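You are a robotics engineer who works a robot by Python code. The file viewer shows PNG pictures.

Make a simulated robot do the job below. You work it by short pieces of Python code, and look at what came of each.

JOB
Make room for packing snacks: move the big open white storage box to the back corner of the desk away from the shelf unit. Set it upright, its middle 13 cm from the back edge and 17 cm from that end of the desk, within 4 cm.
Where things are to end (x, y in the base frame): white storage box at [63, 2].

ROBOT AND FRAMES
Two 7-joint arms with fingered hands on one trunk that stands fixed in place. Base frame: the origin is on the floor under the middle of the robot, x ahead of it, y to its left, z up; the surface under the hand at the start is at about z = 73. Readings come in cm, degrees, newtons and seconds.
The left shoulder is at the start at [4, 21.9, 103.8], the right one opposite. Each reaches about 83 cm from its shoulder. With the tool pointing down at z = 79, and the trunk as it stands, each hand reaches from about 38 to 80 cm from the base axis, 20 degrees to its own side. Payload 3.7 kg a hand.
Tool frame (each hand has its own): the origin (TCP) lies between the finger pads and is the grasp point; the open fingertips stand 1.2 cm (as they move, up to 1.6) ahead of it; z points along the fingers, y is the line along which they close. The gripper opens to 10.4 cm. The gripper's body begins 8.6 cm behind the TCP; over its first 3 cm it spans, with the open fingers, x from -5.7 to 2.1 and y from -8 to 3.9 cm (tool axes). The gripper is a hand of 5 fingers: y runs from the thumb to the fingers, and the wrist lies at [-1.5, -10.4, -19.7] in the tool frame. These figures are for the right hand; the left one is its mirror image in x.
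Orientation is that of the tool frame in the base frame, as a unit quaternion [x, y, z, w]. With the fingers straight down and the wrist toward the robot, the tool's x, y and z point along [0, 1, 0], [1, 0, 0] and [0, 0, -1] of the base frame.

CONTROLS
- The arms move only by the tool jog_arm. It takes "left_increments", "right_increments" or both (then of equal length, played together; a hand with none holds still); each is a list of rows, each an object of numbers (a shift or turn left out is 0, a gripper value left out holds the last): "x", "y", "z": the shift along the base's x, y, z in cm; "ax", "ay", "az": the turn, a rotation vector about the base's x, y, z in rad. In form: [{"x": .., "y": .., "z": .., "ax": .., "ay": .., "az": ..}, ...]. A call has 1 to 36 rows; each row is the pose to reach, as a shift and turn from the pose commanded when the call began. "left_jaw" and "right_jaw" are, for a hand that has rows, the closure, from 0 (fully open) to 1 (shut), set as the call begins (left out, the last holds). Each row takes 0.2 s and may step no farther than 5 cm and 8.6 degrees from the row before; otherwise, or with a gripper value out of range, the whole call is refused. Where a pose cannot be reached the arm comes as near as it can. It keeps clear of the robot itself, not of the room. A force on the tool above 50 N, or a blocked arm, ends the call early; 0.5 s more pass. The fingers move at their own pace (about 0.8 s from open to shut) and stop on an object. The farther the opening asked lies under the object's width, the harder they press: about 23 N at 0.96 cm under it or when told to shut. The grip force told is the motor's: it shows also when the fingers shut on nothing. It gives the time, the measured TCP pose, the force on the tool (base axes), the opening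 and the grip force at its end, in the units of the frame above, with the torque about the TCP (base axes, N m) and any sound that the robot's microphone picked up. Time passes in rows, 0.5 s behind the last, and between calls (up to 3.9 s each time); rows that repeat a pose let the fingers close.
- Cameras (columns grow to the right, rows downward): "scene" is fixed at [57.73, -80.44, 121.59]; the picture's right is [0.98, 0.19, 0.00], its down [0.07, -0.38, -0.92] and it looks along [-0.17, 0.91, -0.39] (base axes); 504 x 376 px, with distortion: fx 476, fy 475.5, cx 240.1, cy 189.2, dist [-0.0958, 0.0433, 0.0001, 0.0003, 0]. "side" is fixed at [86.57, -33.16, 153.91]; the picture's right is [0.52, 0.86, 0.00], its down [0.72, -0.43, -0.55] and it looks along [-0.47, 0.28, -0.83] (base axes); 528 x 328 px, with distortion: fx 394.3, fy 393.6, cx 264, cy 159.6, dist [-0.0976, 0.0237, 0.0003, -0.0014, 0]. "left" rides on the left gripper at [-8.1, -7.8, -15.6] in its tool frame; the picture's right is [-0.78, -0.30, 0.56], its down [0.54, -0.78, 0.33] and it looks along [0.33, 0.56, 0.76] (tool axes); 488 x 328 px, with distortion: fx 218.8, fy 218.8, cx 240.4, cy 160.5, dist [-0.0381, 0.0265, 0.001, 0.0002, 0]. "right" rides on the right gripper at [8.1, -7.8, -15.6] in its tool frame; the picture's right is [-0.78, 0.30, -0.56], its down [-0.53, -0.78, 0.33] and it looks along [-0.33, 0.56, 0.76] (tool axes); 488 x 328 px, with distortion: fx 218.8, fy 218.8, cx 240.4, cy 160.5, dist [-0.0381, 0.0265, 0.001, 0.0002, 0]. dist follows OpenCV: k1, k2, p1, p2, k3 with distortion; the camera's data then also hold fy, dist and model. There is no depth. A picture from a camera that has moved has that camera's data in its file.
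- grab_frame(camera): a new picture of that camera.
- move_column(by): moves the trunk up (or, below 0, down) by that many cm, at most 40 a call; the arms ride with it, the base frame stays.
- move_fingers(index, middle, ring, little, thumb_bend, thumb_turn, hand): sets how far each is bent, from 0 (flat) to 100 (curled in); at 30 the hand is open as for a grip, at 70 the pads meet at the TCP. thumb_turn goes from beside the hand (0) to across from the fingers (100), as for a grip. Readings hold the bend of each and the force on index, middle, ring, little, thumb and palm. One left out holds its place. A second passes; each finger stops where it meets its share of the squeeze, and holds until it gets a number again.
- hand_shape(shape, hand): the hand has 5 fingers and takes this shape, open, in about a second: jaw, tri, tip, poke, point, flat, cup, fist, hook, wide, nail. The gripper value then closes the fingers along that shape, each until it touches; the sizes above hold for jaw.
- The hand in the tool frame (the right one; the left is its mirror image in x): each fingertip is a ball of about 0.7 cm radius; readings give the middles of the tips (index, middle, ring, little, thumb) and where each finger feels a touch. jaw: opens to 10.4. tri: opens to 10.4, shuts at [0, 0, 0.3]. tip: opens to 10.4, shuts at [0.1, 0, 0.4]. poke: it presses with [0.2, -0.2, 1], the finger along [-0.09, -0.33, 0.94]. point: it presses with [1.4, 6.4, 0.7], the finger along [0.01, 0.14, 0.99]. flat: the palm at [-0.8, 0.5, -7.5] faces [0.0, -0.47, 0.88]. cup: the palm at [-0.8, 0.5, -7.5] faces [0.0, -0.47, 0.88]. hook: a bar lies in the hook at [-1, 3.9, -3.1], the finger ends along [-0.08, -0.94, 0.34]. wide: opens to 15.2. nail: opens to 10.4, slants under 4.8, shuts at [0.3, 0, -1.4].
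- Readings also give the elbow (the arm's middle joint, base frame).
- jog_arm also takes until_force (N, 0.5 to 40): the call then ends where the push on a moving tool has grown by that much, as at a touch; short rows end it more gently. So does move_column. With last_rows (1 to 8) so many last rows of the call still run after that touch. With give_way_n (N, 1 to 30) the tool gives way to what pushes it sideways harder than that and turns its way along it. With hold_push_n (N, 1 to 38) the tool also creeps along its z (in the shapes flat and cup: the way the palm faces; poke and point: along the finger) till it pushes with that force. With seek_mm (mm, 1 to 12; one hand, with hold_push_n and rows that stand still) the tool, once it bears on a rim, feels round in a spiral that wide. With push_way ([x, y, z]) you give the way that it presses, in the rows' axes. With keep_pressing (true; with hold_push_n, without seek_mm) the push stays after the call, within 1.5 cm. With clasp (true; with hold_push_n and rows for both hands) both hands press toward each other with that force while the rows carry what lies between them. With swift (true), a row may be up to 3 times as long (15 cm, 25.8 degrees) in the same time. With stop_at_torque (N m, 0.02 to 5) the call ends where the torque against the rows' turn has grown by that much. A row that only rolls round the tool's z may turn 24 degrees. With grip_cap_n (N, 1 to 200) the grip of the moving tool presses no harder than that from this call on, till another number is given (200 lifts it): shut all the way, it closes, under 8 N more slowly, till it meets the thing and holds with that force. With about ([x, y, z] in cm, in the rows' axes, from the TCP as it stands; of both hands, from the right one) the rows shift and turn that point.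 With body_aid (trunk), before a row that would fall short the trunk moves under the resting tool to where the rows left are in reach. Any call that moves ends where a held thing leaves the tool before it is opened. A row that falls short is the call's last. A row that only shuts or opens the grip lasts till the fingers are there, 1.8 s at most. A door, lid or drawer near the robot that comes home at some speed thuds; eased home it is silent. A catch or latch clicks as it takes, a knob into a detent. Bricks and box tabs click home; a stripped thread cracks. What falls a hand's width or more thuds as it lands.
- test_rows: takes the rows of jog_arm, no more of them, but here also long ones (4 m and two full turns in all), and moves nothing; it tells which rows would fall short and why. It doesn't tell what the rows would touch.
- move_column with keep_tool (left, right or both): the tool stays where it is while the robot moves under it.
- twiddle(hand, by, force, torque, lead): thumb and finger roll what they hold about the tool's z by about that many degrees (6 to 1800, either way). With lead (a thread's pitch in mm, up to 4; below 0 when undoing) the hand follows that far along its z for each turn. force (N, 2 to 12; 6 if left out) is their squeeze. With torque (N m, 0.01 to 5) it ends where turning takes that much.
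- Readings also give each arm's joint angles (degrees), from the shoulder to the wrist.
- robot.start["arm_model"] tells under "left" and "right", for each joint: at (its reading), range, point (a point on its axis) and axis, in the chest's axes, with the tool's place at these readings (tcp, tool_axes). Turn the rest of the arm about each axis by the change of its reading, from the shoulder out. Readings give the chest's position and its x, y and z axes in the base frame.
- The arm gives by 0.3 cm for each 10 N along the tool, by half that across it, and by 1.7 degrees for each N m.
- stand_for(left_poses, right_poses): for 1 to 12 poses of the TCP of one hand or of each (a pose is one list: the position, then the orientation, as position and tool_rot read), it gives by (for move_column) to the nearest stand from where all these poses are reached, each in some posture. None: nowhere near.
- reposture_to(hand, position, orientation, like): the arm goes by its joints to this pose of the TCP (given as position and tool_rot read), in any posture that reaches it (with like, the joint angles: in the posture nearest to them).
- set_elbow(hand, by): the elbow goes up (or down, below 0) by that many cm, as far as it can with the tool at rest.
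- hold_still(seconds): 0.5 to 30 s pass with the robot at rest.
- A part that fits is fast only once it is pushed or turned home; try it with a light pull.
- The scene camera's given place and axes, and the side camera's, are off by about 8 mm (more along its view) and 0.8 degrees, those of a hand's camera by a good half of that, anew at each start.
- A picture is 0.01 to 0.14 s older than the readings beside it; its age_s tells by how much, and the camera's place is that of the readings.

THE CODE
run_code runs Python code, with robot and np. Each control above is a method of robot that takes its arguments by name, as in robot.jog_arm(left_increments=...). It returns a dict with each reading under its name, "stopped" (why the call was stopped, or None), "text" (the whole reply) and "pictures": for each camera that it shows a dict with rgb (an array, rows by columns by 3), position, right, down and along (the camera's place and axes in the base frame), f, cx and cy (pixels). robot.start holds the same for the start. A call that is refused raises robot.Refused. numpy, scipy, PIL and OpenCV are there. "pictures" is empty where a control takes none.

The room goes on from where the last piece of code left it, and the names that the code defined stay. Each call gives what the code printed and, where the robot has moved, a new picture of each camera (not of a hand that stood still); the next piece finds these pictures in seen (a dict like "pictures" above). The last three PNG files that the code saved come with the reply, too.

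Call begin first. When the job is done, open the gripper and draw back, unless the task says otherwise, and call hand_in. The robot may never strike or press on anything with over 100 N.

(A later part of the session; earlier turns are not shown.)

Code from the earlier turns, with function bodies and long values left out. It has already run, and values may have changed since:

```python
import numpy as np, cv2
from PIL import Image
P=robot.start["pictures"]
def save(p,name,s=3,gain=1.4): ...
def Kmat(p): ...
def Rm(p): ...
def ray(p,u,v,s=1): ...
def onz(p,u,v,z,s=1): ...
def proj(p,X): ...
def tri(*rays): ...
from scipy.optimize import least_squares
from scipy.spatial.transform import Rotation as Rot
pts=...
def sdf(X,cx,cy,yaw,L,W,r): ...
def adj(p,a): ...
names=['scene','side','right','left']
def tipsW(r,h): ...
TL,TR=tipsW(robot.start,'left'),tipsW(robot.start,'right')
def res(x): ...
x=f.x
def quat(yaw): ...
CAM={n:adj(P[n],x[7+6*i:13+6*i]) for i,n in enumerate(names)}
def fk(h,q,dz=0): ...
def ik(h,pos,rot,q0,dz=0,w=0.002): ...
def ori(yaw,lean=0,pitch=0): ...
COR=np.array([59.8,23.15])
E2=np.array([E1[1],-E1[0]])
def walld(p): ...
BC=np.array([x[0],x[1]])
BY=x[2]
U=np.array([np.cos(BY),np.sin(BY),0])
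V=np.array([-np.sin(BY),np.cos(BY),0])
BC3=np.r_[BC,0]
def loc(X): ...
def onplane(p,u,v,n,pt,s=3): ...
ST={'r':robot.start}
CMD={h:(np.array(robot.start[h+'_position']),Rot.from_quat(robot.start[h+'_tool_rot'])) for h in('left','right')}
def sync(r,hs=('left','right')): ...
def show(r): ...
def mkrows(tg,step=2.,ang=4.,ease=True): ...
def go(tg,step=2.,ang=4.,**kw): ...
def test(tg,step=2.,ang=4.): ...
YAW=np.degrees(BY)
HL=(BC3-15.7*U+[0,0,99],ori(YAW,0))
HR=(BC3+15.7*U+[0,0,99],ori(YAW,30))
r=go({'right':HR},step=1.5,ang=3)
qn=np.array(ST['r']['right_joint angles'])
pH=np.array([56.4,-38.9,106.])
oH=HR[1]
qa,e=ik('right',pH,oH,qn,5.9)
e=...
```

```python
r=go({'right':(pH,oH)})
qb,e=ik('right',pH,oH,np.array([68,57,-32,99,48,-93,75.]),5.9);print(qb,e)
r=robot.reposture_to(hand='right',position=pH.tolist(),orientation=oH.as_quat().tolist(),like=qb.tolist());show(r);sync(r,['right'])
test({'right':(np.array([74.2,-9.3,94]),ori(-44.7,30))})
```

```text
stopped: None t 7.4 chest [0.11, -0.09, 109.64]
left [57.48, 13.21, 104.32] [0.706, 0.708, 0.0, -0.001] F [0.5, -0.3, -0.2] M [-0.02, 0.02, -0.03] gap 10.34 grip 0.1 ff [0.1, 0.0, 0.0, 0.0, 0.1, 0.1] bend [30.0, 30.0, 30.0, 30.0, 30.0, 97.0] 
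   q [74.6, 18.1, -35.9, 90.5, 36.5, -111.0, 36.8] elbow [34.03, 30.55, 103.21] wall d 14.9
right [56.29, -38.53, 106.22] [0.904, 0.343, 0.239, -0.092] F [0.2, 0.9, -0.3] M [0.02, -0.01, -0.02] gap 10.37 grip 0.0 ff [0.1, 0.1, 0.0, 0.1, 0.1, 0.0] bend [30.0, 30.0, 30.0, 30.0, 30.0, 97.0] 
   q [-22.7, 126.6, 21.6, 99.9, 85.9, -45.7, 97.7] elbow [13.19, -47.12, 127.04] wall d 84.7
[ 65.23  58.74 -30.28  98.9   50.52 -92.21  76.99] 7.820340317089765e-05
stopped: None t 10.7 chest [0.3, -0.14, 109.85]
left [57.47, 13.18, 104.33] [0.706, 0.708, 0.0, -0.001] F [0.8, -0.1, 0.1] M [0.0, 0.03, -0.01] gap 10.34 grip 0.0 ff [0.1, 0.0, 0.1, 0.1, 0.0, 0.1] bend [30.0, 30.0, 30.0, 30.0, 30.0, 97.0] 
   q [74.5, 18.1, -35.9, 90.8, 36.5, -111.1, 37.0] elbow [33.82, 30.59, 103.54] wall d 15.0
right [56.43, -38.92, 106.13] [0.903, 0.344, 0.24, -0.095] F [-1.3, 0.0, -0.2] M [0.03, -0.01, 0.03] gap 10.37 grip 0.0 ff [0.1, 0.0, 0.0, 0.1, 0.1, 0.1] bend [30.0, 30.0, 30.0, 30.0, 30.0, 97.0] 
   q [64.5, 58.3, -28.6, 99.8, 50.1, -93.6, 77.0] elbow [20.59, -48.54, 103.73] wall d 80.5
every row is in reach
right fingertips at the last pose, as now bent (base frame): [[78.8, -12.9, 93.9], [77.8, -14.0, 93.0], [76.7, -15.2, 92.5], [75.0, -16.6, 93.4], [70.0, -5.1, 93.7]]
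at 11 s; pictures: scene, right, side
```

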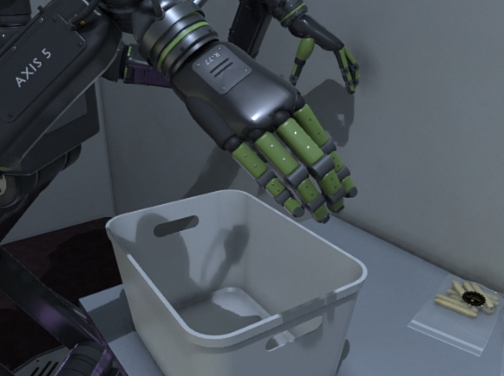

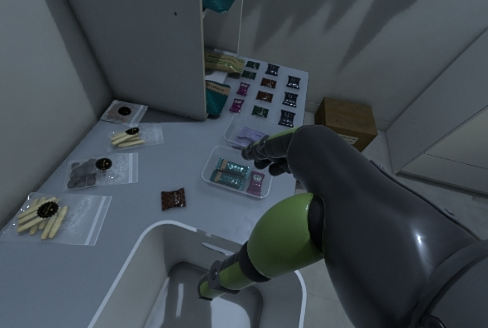

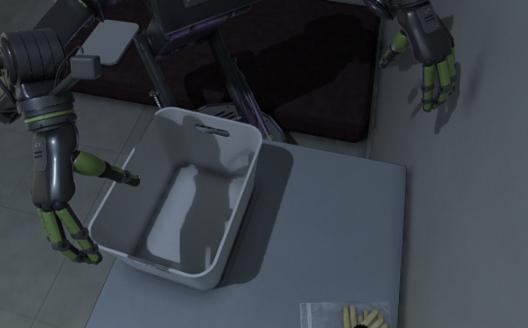

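```python
r=go({'left':(np.array([47,0,102.]),ori(-22))},step=1.5,ang=3)
r=go({'left':(HL[0]+[0,0,-2],HL[1]),'right':(HR[0]+[0,0,-2],HR[1])},step=1.5,ang=3)
```

```text
stopped: None t 14.1 chest [0.12, -0.17, 109.97]
left [46.88, 0.17, 102.34] [0.829, 0.56, 0.0, 0.0] F [0.5, -0.4, 0.0] M [-0.02, 0.01, -0.04] gap 10.34 grip 0.0 ff [0.0, 0.0, 0.0, 0.1, 0.0, 0.0] bend [30.0, 30.0, 30.0, 30.0, 30.0, 97.0] 
   q [81.7, 18.5, -56.4, 108.0, 57.5, -102.1, 52.5] elbow [34.68, 30.37, 106.58] wall d 14.5
right [56.42, -38.95, 106.12] [0.902, 0.344, 0.242, -0.095] F [-0.4, -0.3, 0.4] M [0.0, -0.03, 0.02] gap 10.37 grip 0.1 ff [0.0, 0.2, 0.1, 0.0, 0.0, 0.0] bend [30.0, 30.0, 30.0, 30.0, 30.0, 97.0] 
   q [64.5, 58.5, -28.9, 99.9, 50.3, -93.2, 77.2] elbow [20.55, -48.52, 104.03] wall d 80.6
stopped: None t 17.3 chest [0.24, -0.28, 109.96]
left [35.33, -15.37, 97.21] [0.935, 0.355, 0.0, -0.002] F [-0.5, 0.1, 0.4] M [-0.01, 0.0, -0.02] gap 10.34 grip 0.0 ff [0.0, 0.1, 0.1, 0.0, 0.0, 0.1] bend [30.0, 30.0, 30.0, 30.0, 30.0, 97.0] 
   q [83.9, 1.0, -71.2, 109.5, 59.2, -88.8, 53.9] elbow [35.7, 20.94, 107.22] wall d 20.5
right [56.27, -38.94, 96.92] [0.902, 0.346, 0.244, -0.092] F [-0.7, 0.1, 0.9] M [0.0, 0.0, 0.0] gap 10.37 grip 0.0 ff [0.0, 0.0, 0.0, 0.0, 0.0, 0.0] bend [30.0, 30.0, 30.0, 30.0, 30.0, 97.0] 
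   q [48.4, 62.4, -28.7, 104.6, 46.3, -80.3, 82.8] elbow [16.8, -49.62, 101.28] wall d 84.0
at 17 s; pictures: scene, right, left, side
```

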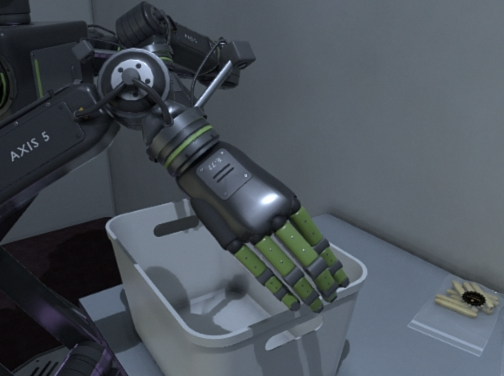

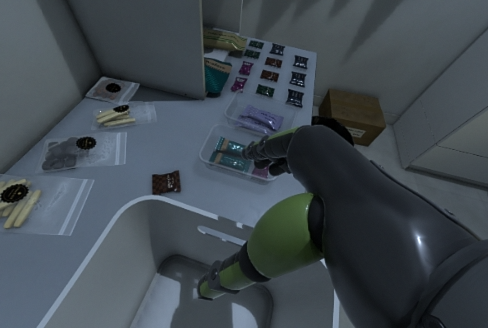

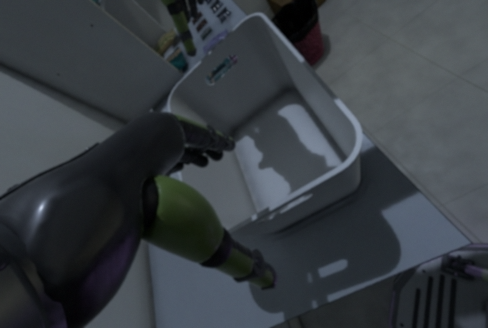

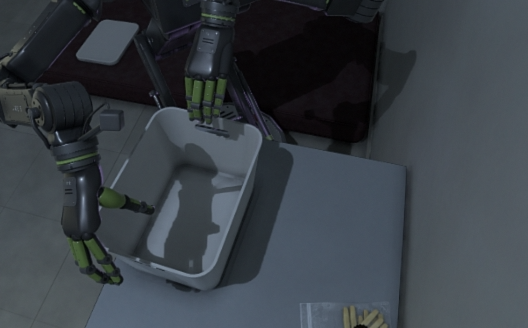

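```python
def rimpts(c,yaw,z=91.2,L=32.4,W=23.4,r_=3.7,n=8):
    out=[]
    for k,(sx,sy) in enumerate([(1,1),(-1,1),(-1,-1),(1,-1)]):
        for a in np.linspace(k*np.pi/2,(k+1)*np.pi/2,n):
            out.append([sx*(L/2-r_)+r_*np.cos(a),sy*(W/2-r_)+r_*np.sin(a)])
    out=np.array(out+out[:1]);o2=[]
    for a,b in zip(out[:-1],out[1:]):
        m=max(1,int(np.linalg.norm(b-a)/1.5));o2+=[a+(b-a)*i/m for i in range(m)]
    out=np.array(o2);cs,sn=np.cos(yaw),np.sin(yaw)
    return np.c_[out@np.array([[cs,sn],[-sn,cs]])+c,np.full(len(out),z)]
def overlay(p,X,name,s=3,gain=1.5):
    im=np.clip(p['rgb'].astype(float)*gain,0,255).astype(np.uint8);im=cv2.resize(im,None,fx=s,fy=s,interpolation=cv2.INTER_CUBIC)
    for u,v in (proj(p,X)+.5)*s-.5:
        if np.isfinite(u) and abs(u)<5000 and abs(v)<5000: cv2.circle(im,(int(u),int(v)),2,(255,0,0),-1)
    Image.fromarray(im).save(name)
X=rimpts(BC,BY)
overlay(seen['left'],X,'l.png');overlay(seen['right'],X,'r.png')
TC=np.array([63,2.,0]);TY=np.radians(-44.7);TU=np.array([np.cos(TY),np.sin(TY),0])
test({'left':(TC-15.7*TU+[0,0,93],ori(-44.7)),'right':(TC+15.7*TU+[0,0,93],ori(-44.7,30))})
```

```text
every row is in reach
left fingertips at the last pose, as now bent (base frame): [[55.4, 8.7, 93.0], [56.7, 9.8, 92.9], [58.0, 10.9, 93.3], [58.8, 12.2, 95.2], [47.6, 17.3, 93.1]]
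right fingertips at the last pose, as now bent (base frame): [[78.7, -12.6, 92.9], [77.8, -13.7, 92.0], [76.6, -14.9, 91.5], [74.9, -16.4, 92.4], [70.0, -4.8, 92.7]]
at 17 s; pictures: scene, side, l.png, r.png
```

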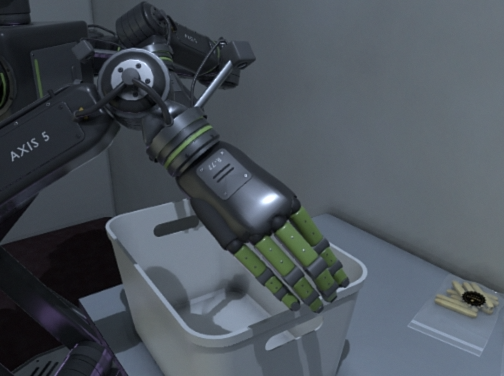

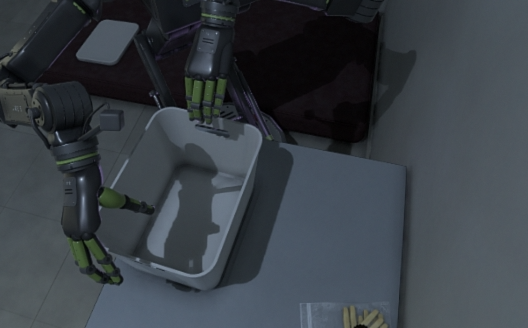

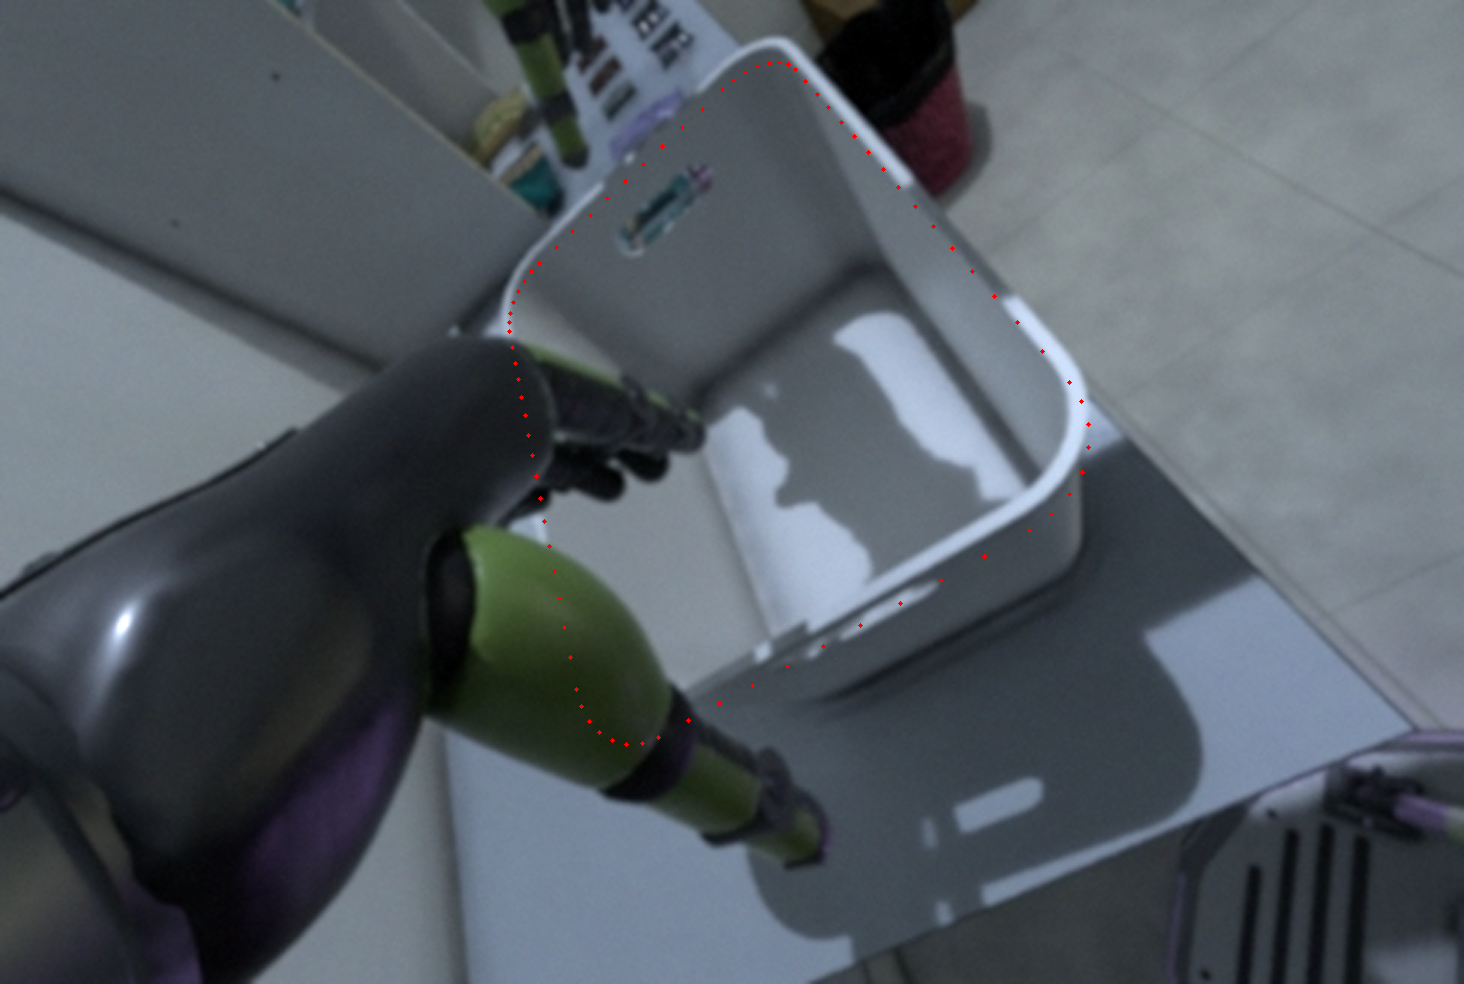

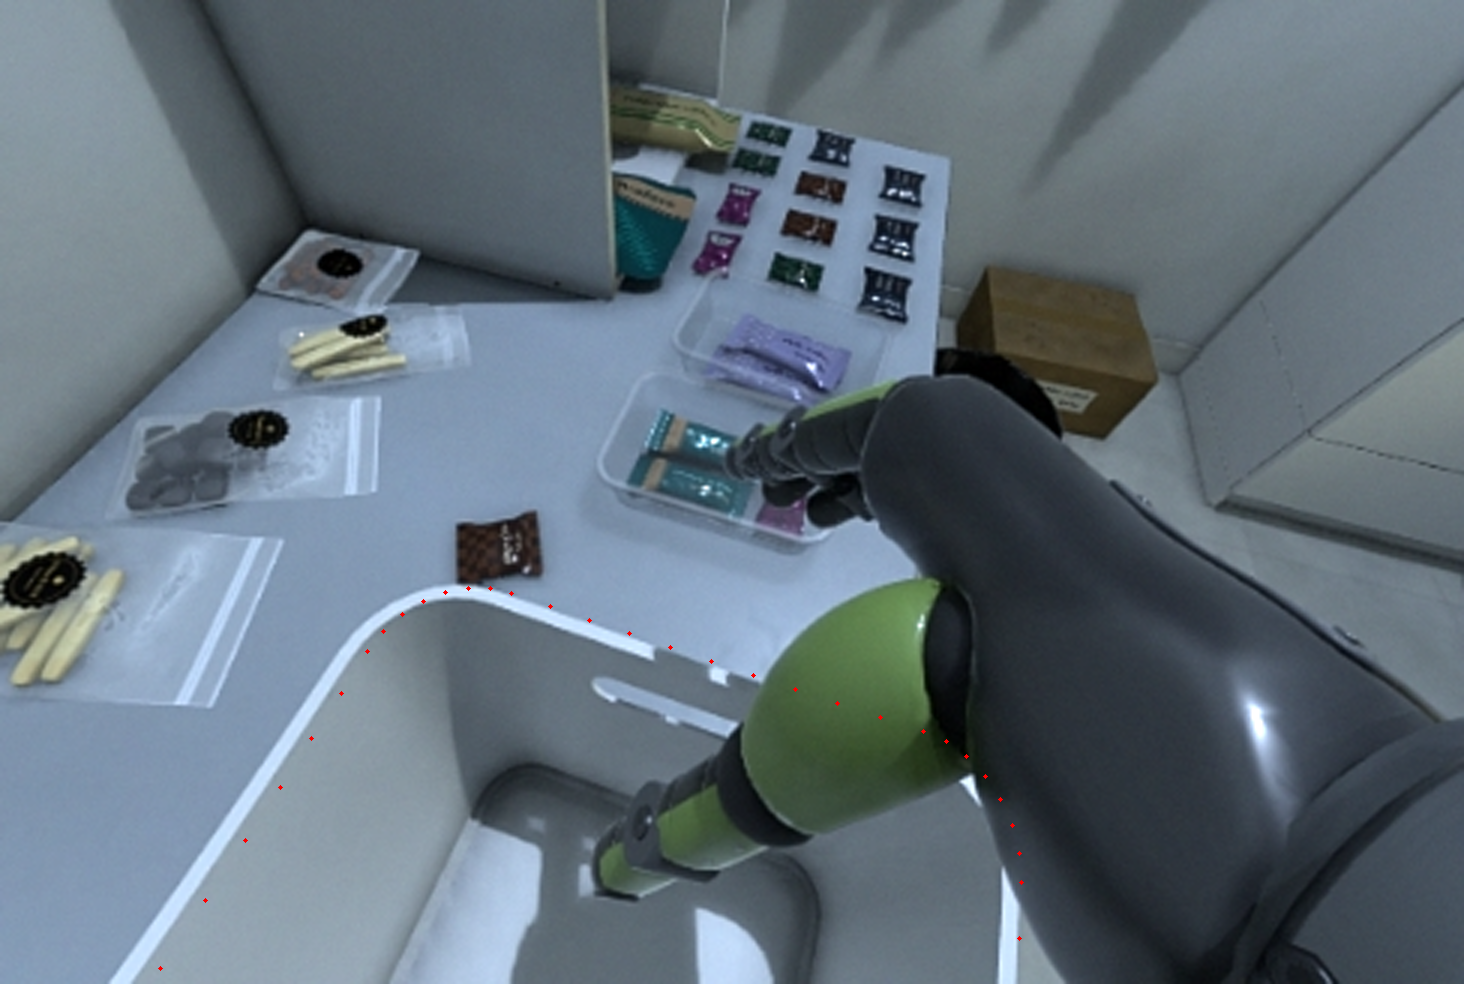

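```python
def adjc(p,a):
    q=dict(p);R0=Rm(p);q['position']=np.array(p['position'])+R0@a[:3];R=R0@Rot.from_rotvec(np.radians(a[3:])).as_matrix()
    q['right'],q['down'],q['along']=R.T;return q
views=[('scene',P['scene'],pts['scene']),('side',P['side'],pts['side']),('right',P['right'],pts['right']),
('left',seen['left'],[(775,42),(810,72),(860,128),(905,180),(1015,303),(1060,360),(1078,410),(1066,460),(1030,500),(950,545),(880,587),(790,635),(700,88),(740,56),(590,197),(530,255),(508,300)]),
('right',seen['right'],[(122,980),(200,872),(280,755),(350,655),(400,612),(450,593),(500,600),(580,628),(650,654),(1008,900),(1008,970)])]
TRn=tipsW(ST['r'],'right')
known=[('scene',P['scene'],TL[4],(868,350)),('scene',P['scene'],TR[4],(458,583)),('scene',P['scene'],TR[2],(760,628)),('scene',P['scene'],TL[0],(1047,360)),
('side',P['side'],TL[0],(1249,388)),('side',P['side'],TL[4],(1128,260)),('side',P['side'],TR[0],(452,575)),('side',P['side'],TR[1],(419,590)),('side',P['side'],TR[2],(387,602)),('side',P['side'],TR[3],(344,594)),
('left',P['left'],TL[0],(688,435)),('right',P['right'],TR[0],(745,458)),('left',seen['left'],TRn[4],(574,155))]
# free points: desk corner, desk front corner, slots
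free=[([59.8,23.2,73],[('scene',P['scene'],(980,641)),('side',P['side'],(1219,498)),('left',P['left'],(817,712))]),
([18,-19.5,73],[('scene',P['scene'],(238,897)),('left',seen['left'],(1418,730))]),
([59.2,-36.2,87.4],[('scene',P['scene'],(968,962)),('right',P['right'],(692,465)),('right',seen['right'],(592,685)),('left',seen['left'],(622,250))]),
([53.3,-41.5,87.4],[('scene',P['scene'],(797,1040)),('right',P['right'],(733,602)),('left',seen['left'],(710,170))])]
def res2(x):
    A={n:x[7+6*i:13+6*i] for i,n in enumerate(names)};out=[]
    for i,n in enumerate(names): out+=list(A[n]/(.55 if i<2 else .3))
    for n,p,uv in views:
        q=adjc(p,A[n]);X=np.array([onz(q,u,v,x[6],3) for u,v in uv]);out+=list(sdf(X,*x[:6])/.15)
    for n,p,X,uv in known: out+=list(((proj(adjc(p,A[n]),X)[0]+.5)*3-.5-uv)/7)
    for j,(X0,obs) in enumerate(free):
        X=x[31+3*j:34+3*j]
        for n,p,uv in obs: out+=list(((proj(adjc(p,A[n]),X)[0]+.5)*3-.5-uv)/4)
        if j<2: out.append((X[2]-73)/.4)
    return np.array(out)
x0=np.r_[x[:7],np.zeros(24),np.ravel([f_[0] for f_ in free])]
f=least_squares(res2,x0,loss='soft_l1');x2=f.x;print(x2[:7],np.degrees(x2[2]));print(x2[7:31].reshape(4,6));print(x2[31:].reshape(-1,3),f.cost)
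ADJ={n:x2[7+6*i:13+6*i] for i,n in enumerate(names)}
X=rimpts(x2[:2],x2[2],x2[6],x2[3],x2[4],x2[5])
overlay(adjc(seen['left'],ADJ['left']),X,'l.png',2);overlay(adjc(seen['right'],ADJ['right']),X,'r.png',2)
```

```text
[ 46.33 -27.36  -0.84  32.15  23.19   3.71  91.25] -48.07842459688045
[[ 0.78  0.01 -0.29  0.15  0.26  1.07]
 [-0.15 -0.33  0.76  0.08 -0.09  0.49]
 [ 0.34 -0.28  0.68  0.34  0.03 -0.29]
 [ 0.15  0.39  0.62 -0.38 -0.38  0.06]]
[[ 59.79  23.35  72.74]
 [ 17.79 -18.57  73.  ]
 [ 59.51 -36.14  87.35]
 [ 53.67 -41.5   87.38]] 23.520716317018074
at 17 s; pictures: l.png, r.png
```

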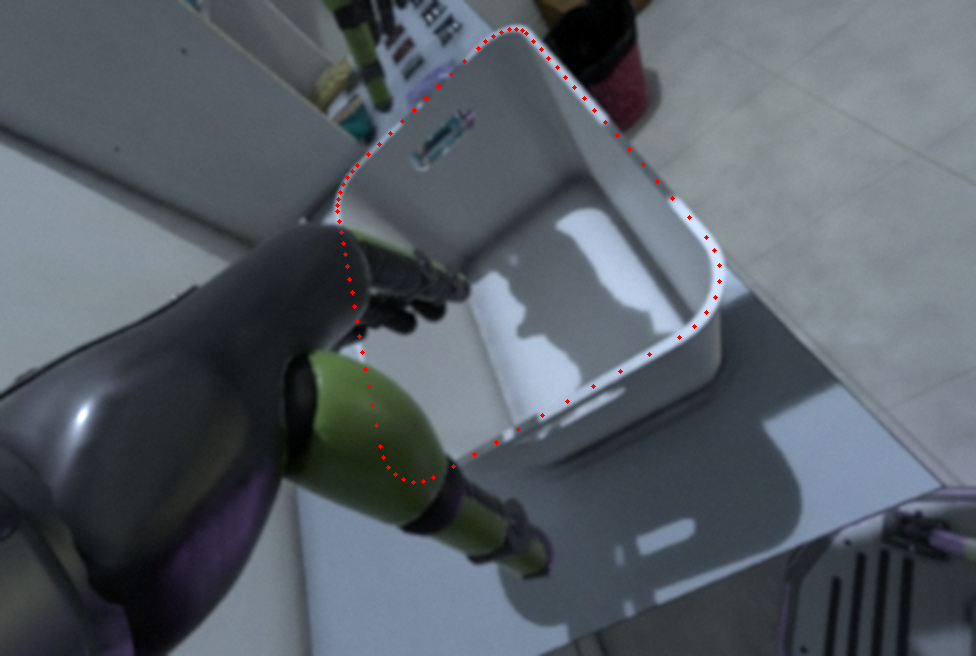

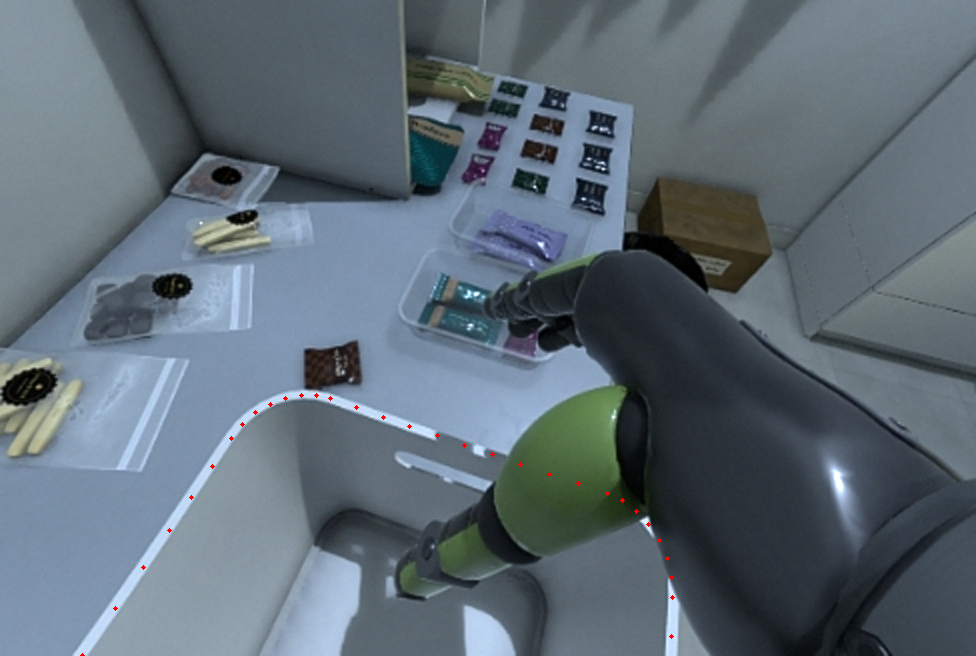

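```python
BC=x2[:2].copy();BC3=np.r_[BC,0]
GL=(BC3-15.7*U+[0,0,89.3],ori(YAW,0));GR=(BC3+15.7*U+[0,0,89.4],ori(YAW,30))
r=go({'left':GL,'right':GR},step=1,until_force=6,left_jaw=0.2,right_jaw=0.2)
def hold(n=4,hs=('left','right'),**kw):
    r=robot.jog_arm(**{h+'_increments':[{'x':0.}]*n for h in hs},**kw);show(r);return r
if not r['stopped']: r=hold(4,left_jaw=0.7,right_jaw=0.7)
```

```text
stopped: stopped in row 7 (right hand): the force on the tool changed by as much as was asked; the commanded pose now lies on the row's line, as far along as the tool got t 20.6 chest [0.22, -0.23, 109.96]
left [35.63, -15.68, 91.13] [0.935, 0.355, 0.0, -0.001] F [-0.6, 0.1, 0.9] M [0.0, -0.01, 0.01] gap 8.22 grip 0.1 ff [0.0, 0.1, 0.0, 0.0, 0.1, 0.1] bend [38.0, 38.0, 38.0, 38.0, 38.0, 98.0] 
   q [77.5, 2.3, -77.5, 109.7, 51.5, -83.8, 54.1] elbow [35.02, 21.27, 103.53] wall d 20.8
right [56.78, -39.02, 91.28] [0.902, 0.347, 0.245, -0.084] F [-0.9, 0.9, 0.2] M [-0.11, -0.07, 0.03] gap 8.23 grip 0.0 ff [0.1, 1.4, 0.0, 0.0, 0.0, 0.0] bend [38.0, 38.0, 38.0, 38.0, 38.0, 98.0] 
   q [39.9, 62.5, -29.4, 104.4, 40.9, -72.2, 85.7] elbow [15.54, -49.67, 99.37] wall d 84.9
at 21 s; pictures: scene, right, left, side
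```

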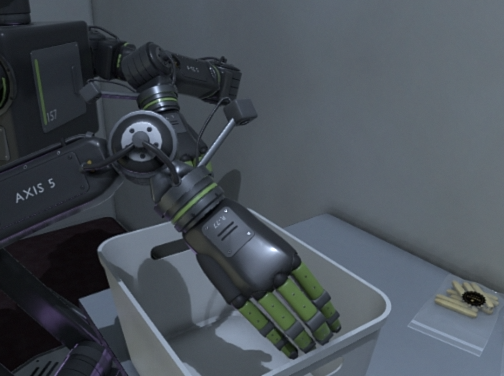

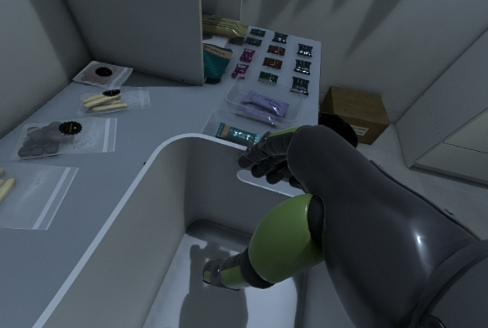

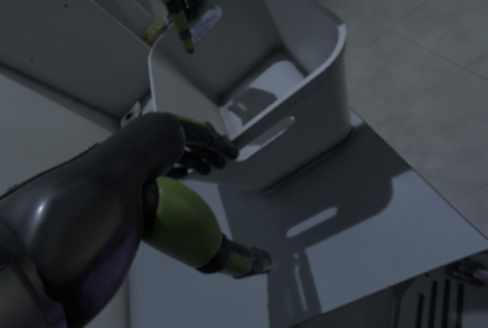

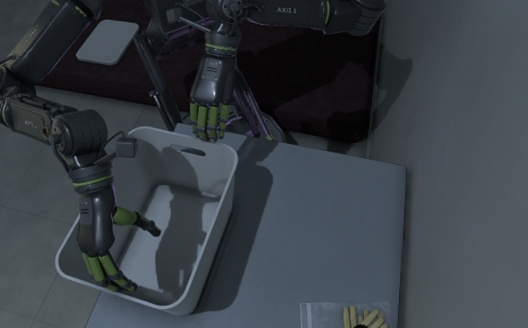

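```python
print(r['text'])
save(seen['scene'],'scene.png');save(seen['side'],'side.png');save(seen['left'],'l.png',3,1.8)
S1=dict(seen)
```

```text
time_s: 20.6
left_position: [35.63, -15.68, 91.13]
left_tool_rot: [0.935, 0.355, 0.0, -0.001]
left_ft_force: [-0.6, 0.1, 0.9]
left_moment: [0.0, -0.01, 0.01]
left_finger_gap: 8.22
left_grasp_force: 0.1
left_shape: jaw
left_bend: [38.0, 38.0, 38.0, 38.0, 38.0, 98.0]
left_finger forces: [0.0, 0.1, 0.0, 0.0, 0.1, 0.1]
left_fingertips: [[-0.62, 4.79, 0.39], [1.01, 4.79, 0.39], [2.68, 4.88, -0.01], [4.29, 4.95, -1.52], [0.03, -4.87, 0.24]]
left_joint angles: [77.5, 2.3, -77.5, 109.7, 51.5, -83.8, 54.1]
left_elbow: [35.02, 21.27, 103.53]
right_position: [56.78, -39.02, 91.28]
right_tool_rot: [0.902, 0.347, 0.245, -0.084]
right_ft_force: [-0.9, 0.9, 0.2]
right_moment: [-0.11, -0.07, 0.03]
right_finger_gap: 8.23
right_grasp_force: 0.0
right_shape: jaw
right_bend: [38.0, 38.0, 38.0, 38.0, 38.0, 98.0]
right_finger forces: [0.1, 1.4, 0.0, 0.0, 0.0, 0.0]
right_fingertips: [[0.63, 4.85, 0.43], [-1.07, 4.84, 0.42], [-2.71, 4.91, 0.01], [-4.3, 5.03, -1.52], [0.05, -4.93, 0.35]]
right_touch: [-, [-1.45, 6.35, -0.53], -, -, -]
right_joint angles: [39.9, 62.5, -29.4, 104.4, 40.9, -72.2, 85.7]
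right_elbow: [15.54, -49.67, 99.37]
left joints allow a turn about the tool's z of: [140.0, -90.0]
right joints allow a turn about the tool's z of: [130.0, -50.0]
trunk travel left (down, up): [-33.8, 13.4]
chest position: [0.22, -0.23, 109.96]
chest axes: [[1.0, 0.0, -0.0014], [0.0, 1.0, 0.002], [0.0014, -0.002, 1.0]]
stopped in row 7 (right hand): the force on the tool changed by as much as was asked; the commanded pose now lies on the row's line, as far along as the tool got
at 21 s; pictures: scene.png, side.png, l.png
```

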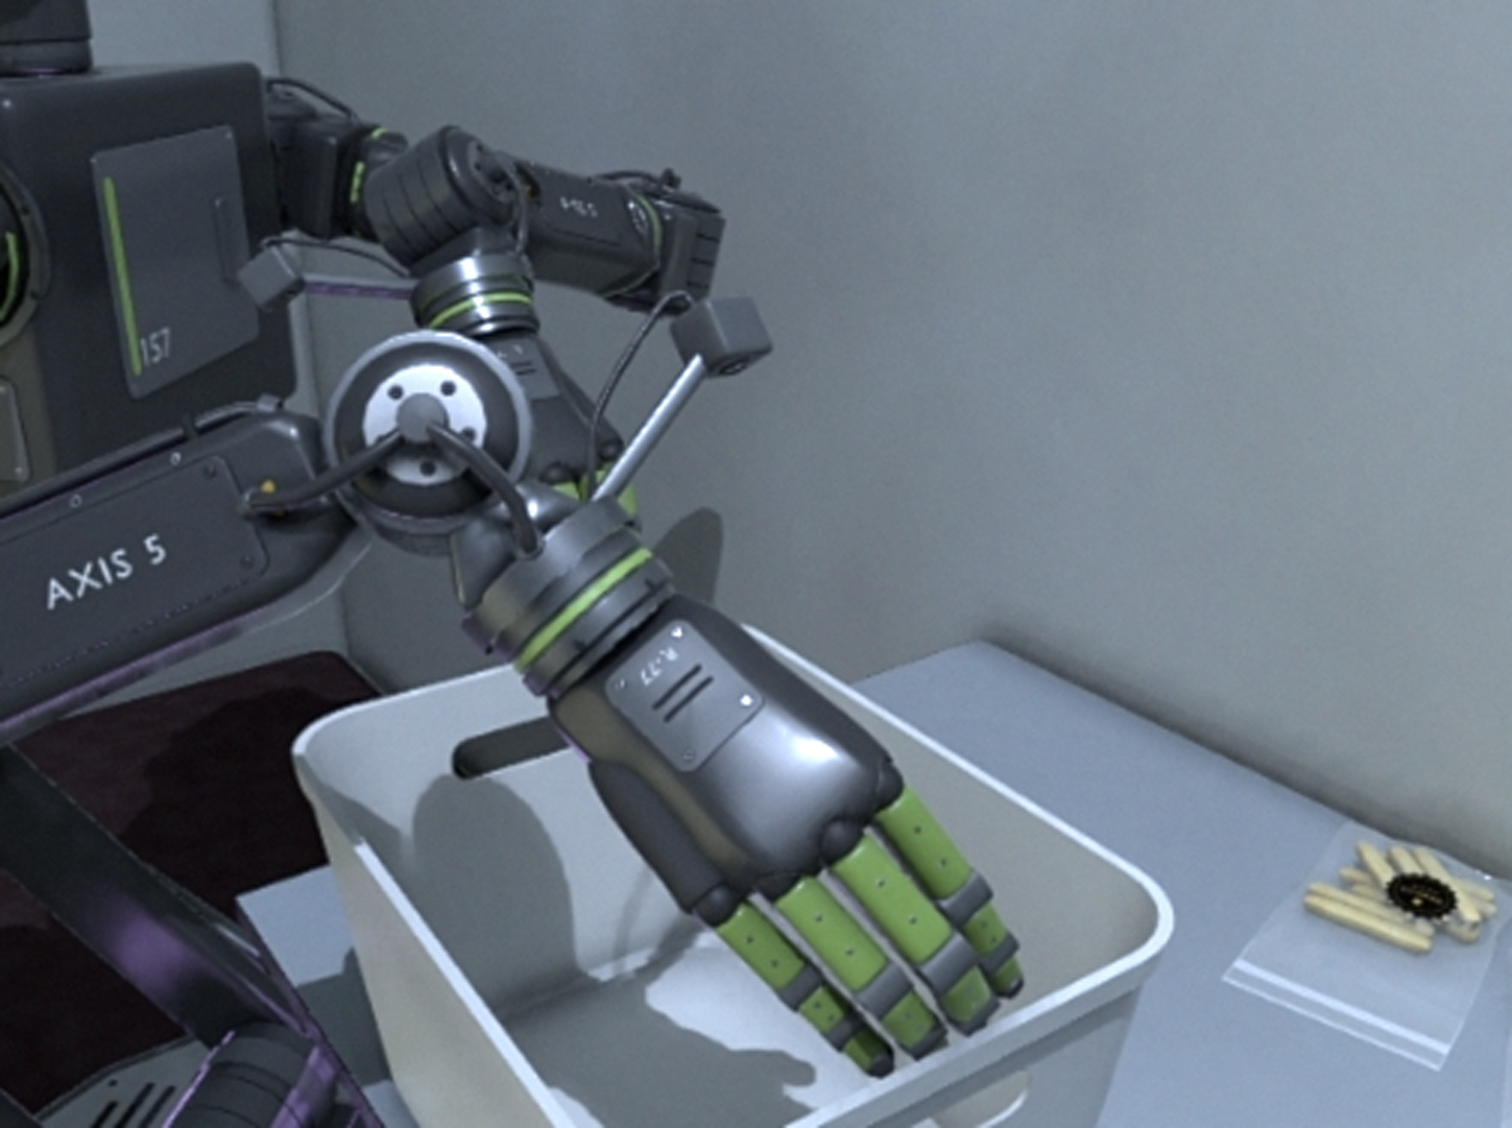

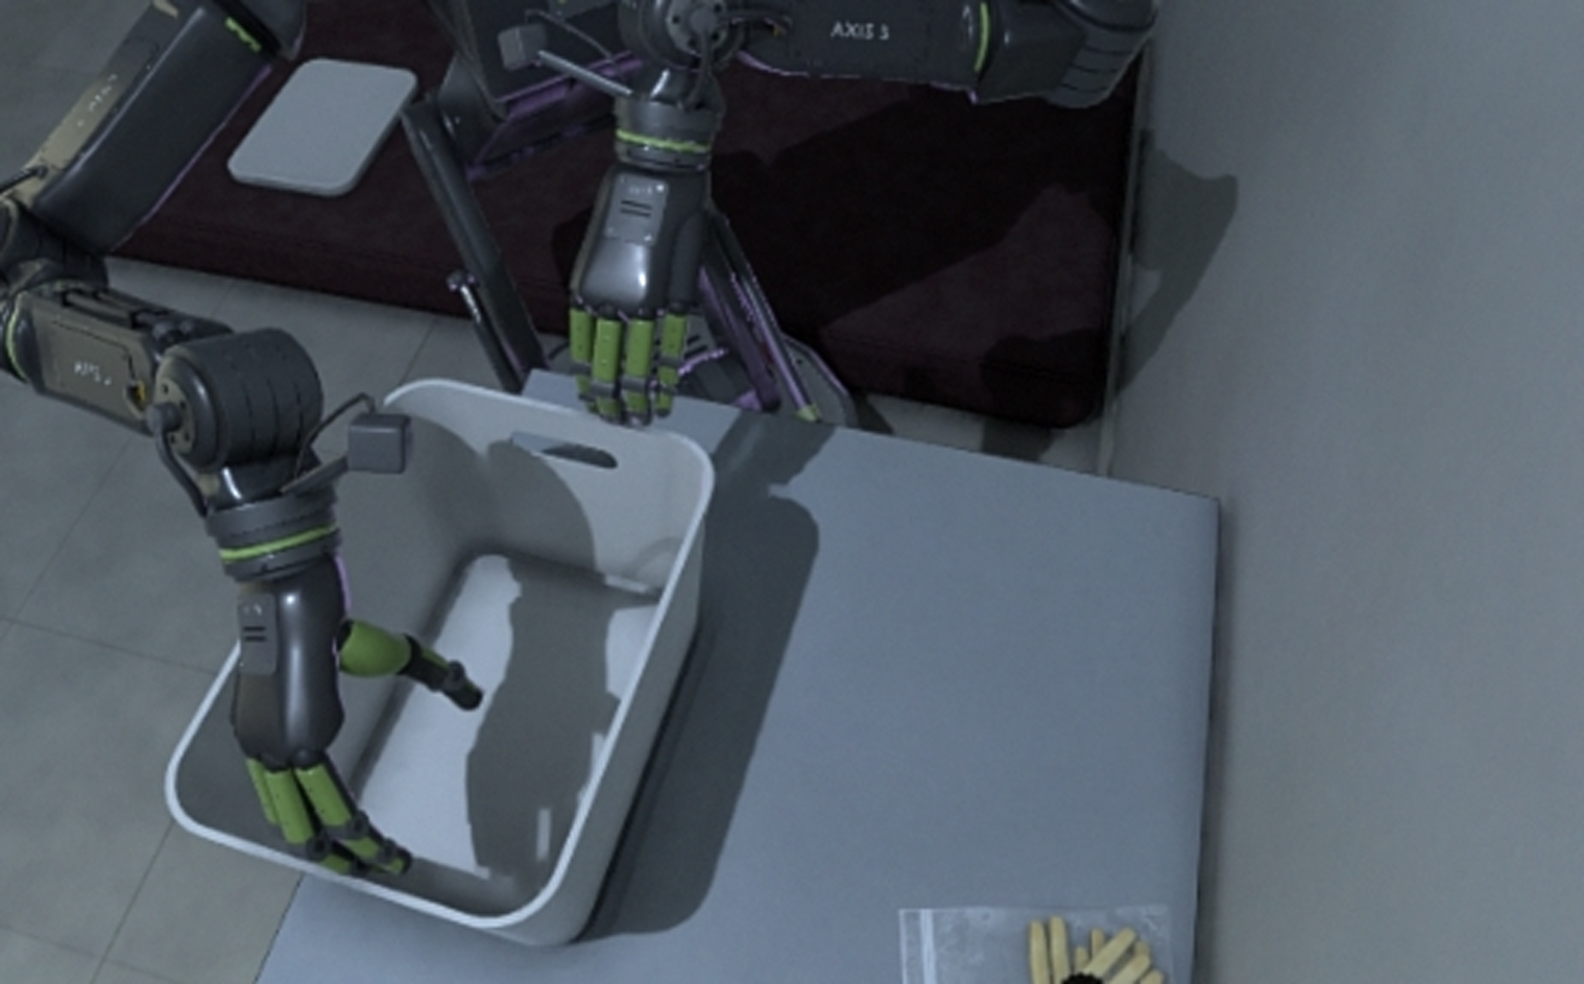

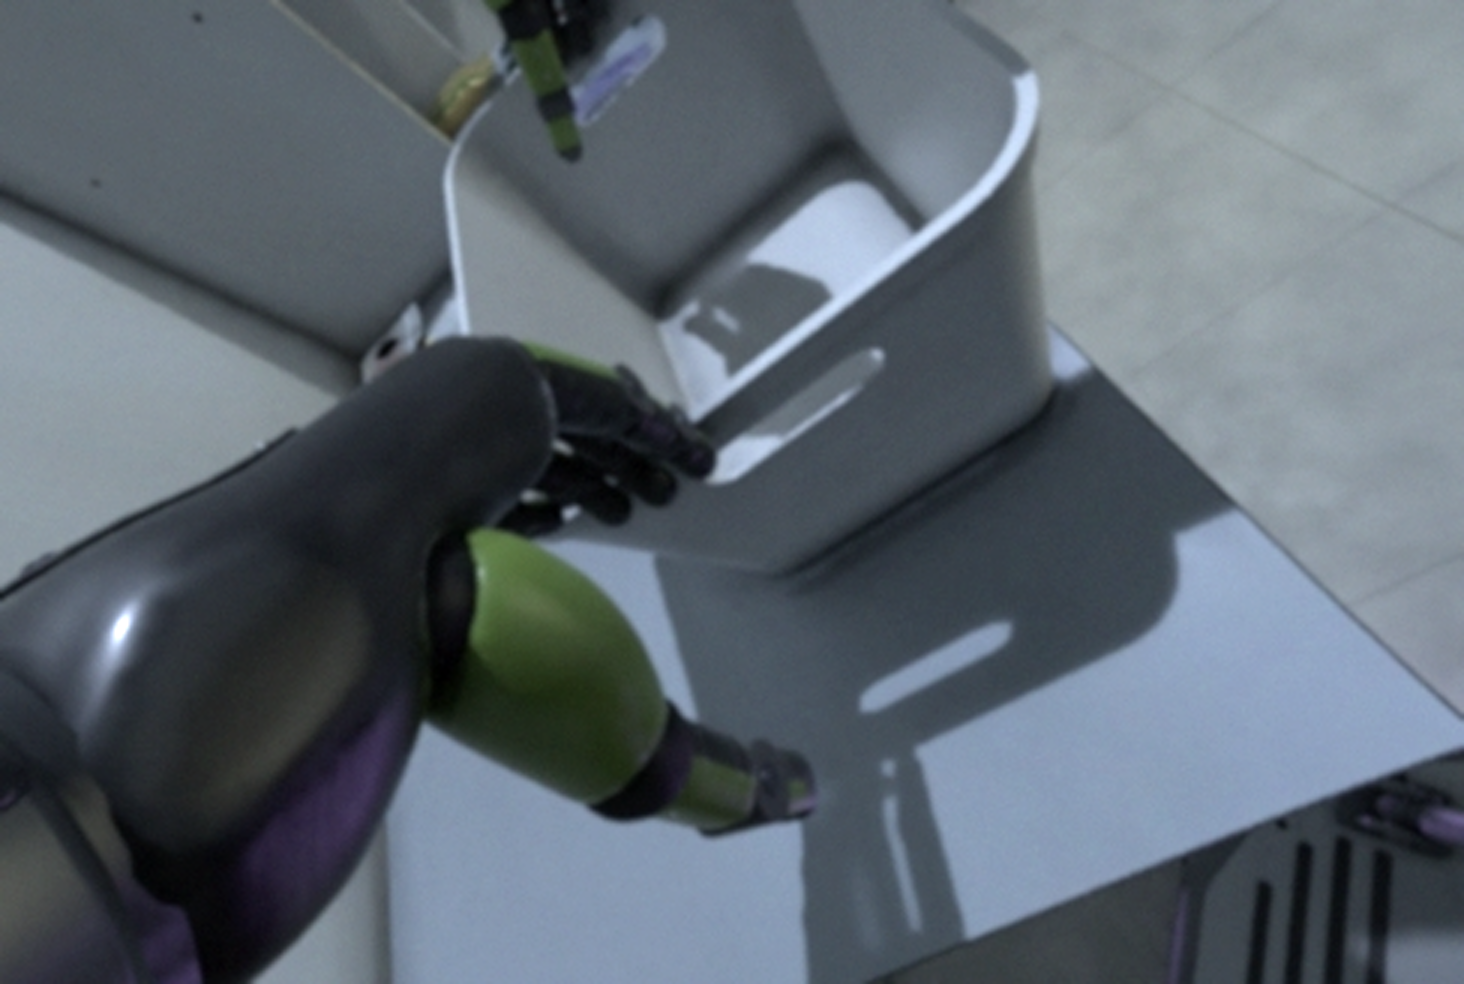

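```python
DIM=x2[3:6].copy()
def fitbox(views,c0,yaw0,z0=91.25,tilt=True):
    def rs(y):
        R=Rot.from_euler('xyz',[y[4],y[5],y[2]]).as_matrix();c=np.array([y[0],y[1],y[3]]);out=[]
        for n,p,uv in views:
            q=adjc(p,ADJ[n]);X=np.array([onplane(q,u,v,R[:,2],c) for u,v in uv]);out+=list(sdf((X-c)@R,0,0,0,*DIM)/.15)
        if not tilt: out+=[y[4]*1e3,y[5]*1e3]
        return np.array(out)
    f=least_squares(rs,[*c0,yaw0,z0,0,0],loss='soft_l1');y=f.x
    print('centre',y[:2],'rim z',round(y[3],2),'yaw',round(np.degrees(y[2]),1),'tilt',np.degrees(y[4:]),'rms cm',round(float(np.sqrt(np.mean(f.fun**2))*.15),2));return y
v1=[('scene',S1['scene'],[(298,750),(320,720),(400,695),(490,668),(760,634),(850,693),(950,758),(1050,823),(1140,882),(1165,920),(1140,958),(1050,1003),(900,1078),(810,1122),(365,857),(450,975),(550,1110)]),
('side',S1['side'],[(392,400),(430,383),(500,396),(600,418),(680,440),(708,475),(690,540),(650,660),(600,780),(555,885),(505,921),(440,910),(350,882),(250,849),(185,820),(171,780),(200,715),(235,660)]),
('left',S1['left'],[(700,412),(780,350),(850,298),(930,235),(995,178),(1025,110),(1020,70),(465,320),(455,240),(449,180),(470,125)])]
y=fitbox(v1,[49,-34],BY)
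print('centre from desk front edge',60-((y[:2]-COR)@E2))
```

```text
centre [ 48.38 -33.77] rim z 91.28 yaw -47.6 tilt [-0.24  0.01] rms cm 0.17
centre from desk front edge 11.511060156972299
at 21 s; pictures: none, as the robot has not moved
```

```python
r=go({h:(CMD[h][0]-1.2*U+[0,0,0.6],CMD[h][1]) for h in CMD},step=0.5)
r=go({h:(CMD[h][0]+[0,0,5],CMD[h][1]) for h in CMD},step=1)
BC=y[:2].copy();BC3=np.r_[BC,0];BY=y[2];YAW=np.degrees(BY);U=np.array([np.cos(BY),np.sin(BY),0]);V=np.array([-U[1],U[0],0])
tg={'left':(BC3-15.7*U+[0,0,96],ori(YAW,0)),'right':(BC3+15.7*U+[0,0,96],ori(YAW,30))}
test(tg)
r=go(tg,step=1.2,left_jaw=0.1,right_jaw=0.1)
def check(c,yaw,z=91.25,ns=('left','right','side'),s=2):
    X=rimpts(c,yaw,z,*DIM)
    for n in ns:
        p=robot.grab_frame(camera=n)['pictures'][n];overlay(adjc(p,ADJ[n]),X,'o_'+n+'.png',s)
check(BC,BY)
```

```text
stopped: None t 21.6 chest [0.24, -0.25, 109.96]
left [34.91, -14.69, 91.94] [0.935, 0.355, 0.001, -0.001] F [0.7, 0.0, 0.9] M [0.03, -0.03, -0.02] gap 8.22 grip 0.1 ff [0.0, 0.0, 0.0, 0.0, 0.0, 0.0] bend [38.0, 38.0, 38.0, 38.0, 38.0, 98.0] 
   q [77.9, 3.5, -76.7, 112.9, 52.2, -85.5, 55.4] elbow [35.07, 21.85, 103.9] wall d 20.3
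right [55.77, -38.26, 91.92] [0.901, 0.348, 0.242, -0.092] F [0.5, -0.2, -0.7] M [0.0, -0.02, 0.0] gap 8.22 grip 0.1 ff [0.0, 0.0, 0.0, 0.1, 0.0, 0.0] bend [38.0, 38.0, 38.0, 38.0, 38.0, 98.0] 
   q [40.0, 63.0, -29.0, 106.7, 42.1, -74.2, 86.5] elbow [15.06, -50.12, 99.28] wall d 85.6
stopped: None t 22.9 chest [0.24, -0.24, 109.96]
left [34.83, -14.77, 96.83] [0.935, 0.355, 0.001, -0.001] F [-0.7, -0.1, 0.6] M [0.04, -0.02, -0.02] gap 8.22 grip 0.1 ff [0.1, 0.0, 0.1, 0.0, 0.0, 0.1] bend [38.0, 38.0, 38.0, 38.0, 38.0, 98.0] 
   q [82.6, 1.9, -71.0, 111.6, 58.4, -89.6, 54.5] elbow [35.47, 21.13, 106.73] wall d 20.5
right [55.81, -38.12, 97.01] [0.901, 0.348, 0.243, -0.091] F [0.4, -1.1, 0.2] M [0.0, -0.02, -0.02] gap 8.22 grip 0.0 ff [0.1, 0.0, 0.0, 0.0, 0.0, 0.0] bend [38.0, 38.0, 38.0, 38.0, 38.0, 98.0] 
   q [47.2, 62.2, -27.6, 106.9, 45.8, -81.6, 83.7] elbow [16.68, -49.53, 100.64] wall d 84.0
every row is in reach
left fingertips at the last pose, as now bent (base frame): [[40.6, -25.9, 95.8], [41.9, -24.8, 95.8], [43.1, -23.8, 96.2], [44.4, -22.8, 97.7], [34.5, -18.4, 95.8]]
right fingertips at the last pose, as now bent (base frame): [[62.6, -48.4, 95.9], [61.6, -49.4, 95.1], [60.5, -50.5, 94.6], [59.0, -52.0, 95.1], [55.7, -41.6, 95.8]]
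stopped: None t 24.8 chest [0.23, -0.44, 110.2]
left [38.02, -22.16, 96.21] [0.932, 0.363, -0.001, 0.0] F [-0.1, 0.1, 0.1] M [0.03, -0.01, 0.01] gap 9.34 grip 0.1 ff [0.1, 0.1, 0.0, 0.0, 0.1, 0.0] bend [34.0, 34.0, 34.0, 34.0, 34.0, 98.0] 
   q [94.9, -7.2, -83.9, 92.7, 65.0, -73.1, 56.3] elbow [34.97, 16.05, 113.28] wall d 24.5
right [58.96, -45.31, 96.13] [0.9, 0.349, 0.241, -0.1] F [1.6, 0.4, 0.5] M [0.0, 0.01, 0.02] gap 9.3 grip 0.1 ff [0.1, 0.0, 0.1, 0.0, 0.0, 0.1] bend [34.0, 34.0, 34.0, 34.0, 34.0, 98.0] 
   q [48.7, 62.8, -27.2, 90.8, 50.7, -72.5, 70.7] elbow [16.57, -49.63, 101.18] wall d 84.1
at 25 s; pictures: scene, right, left, side, o_left.png, o_right.png, o_side.png
```

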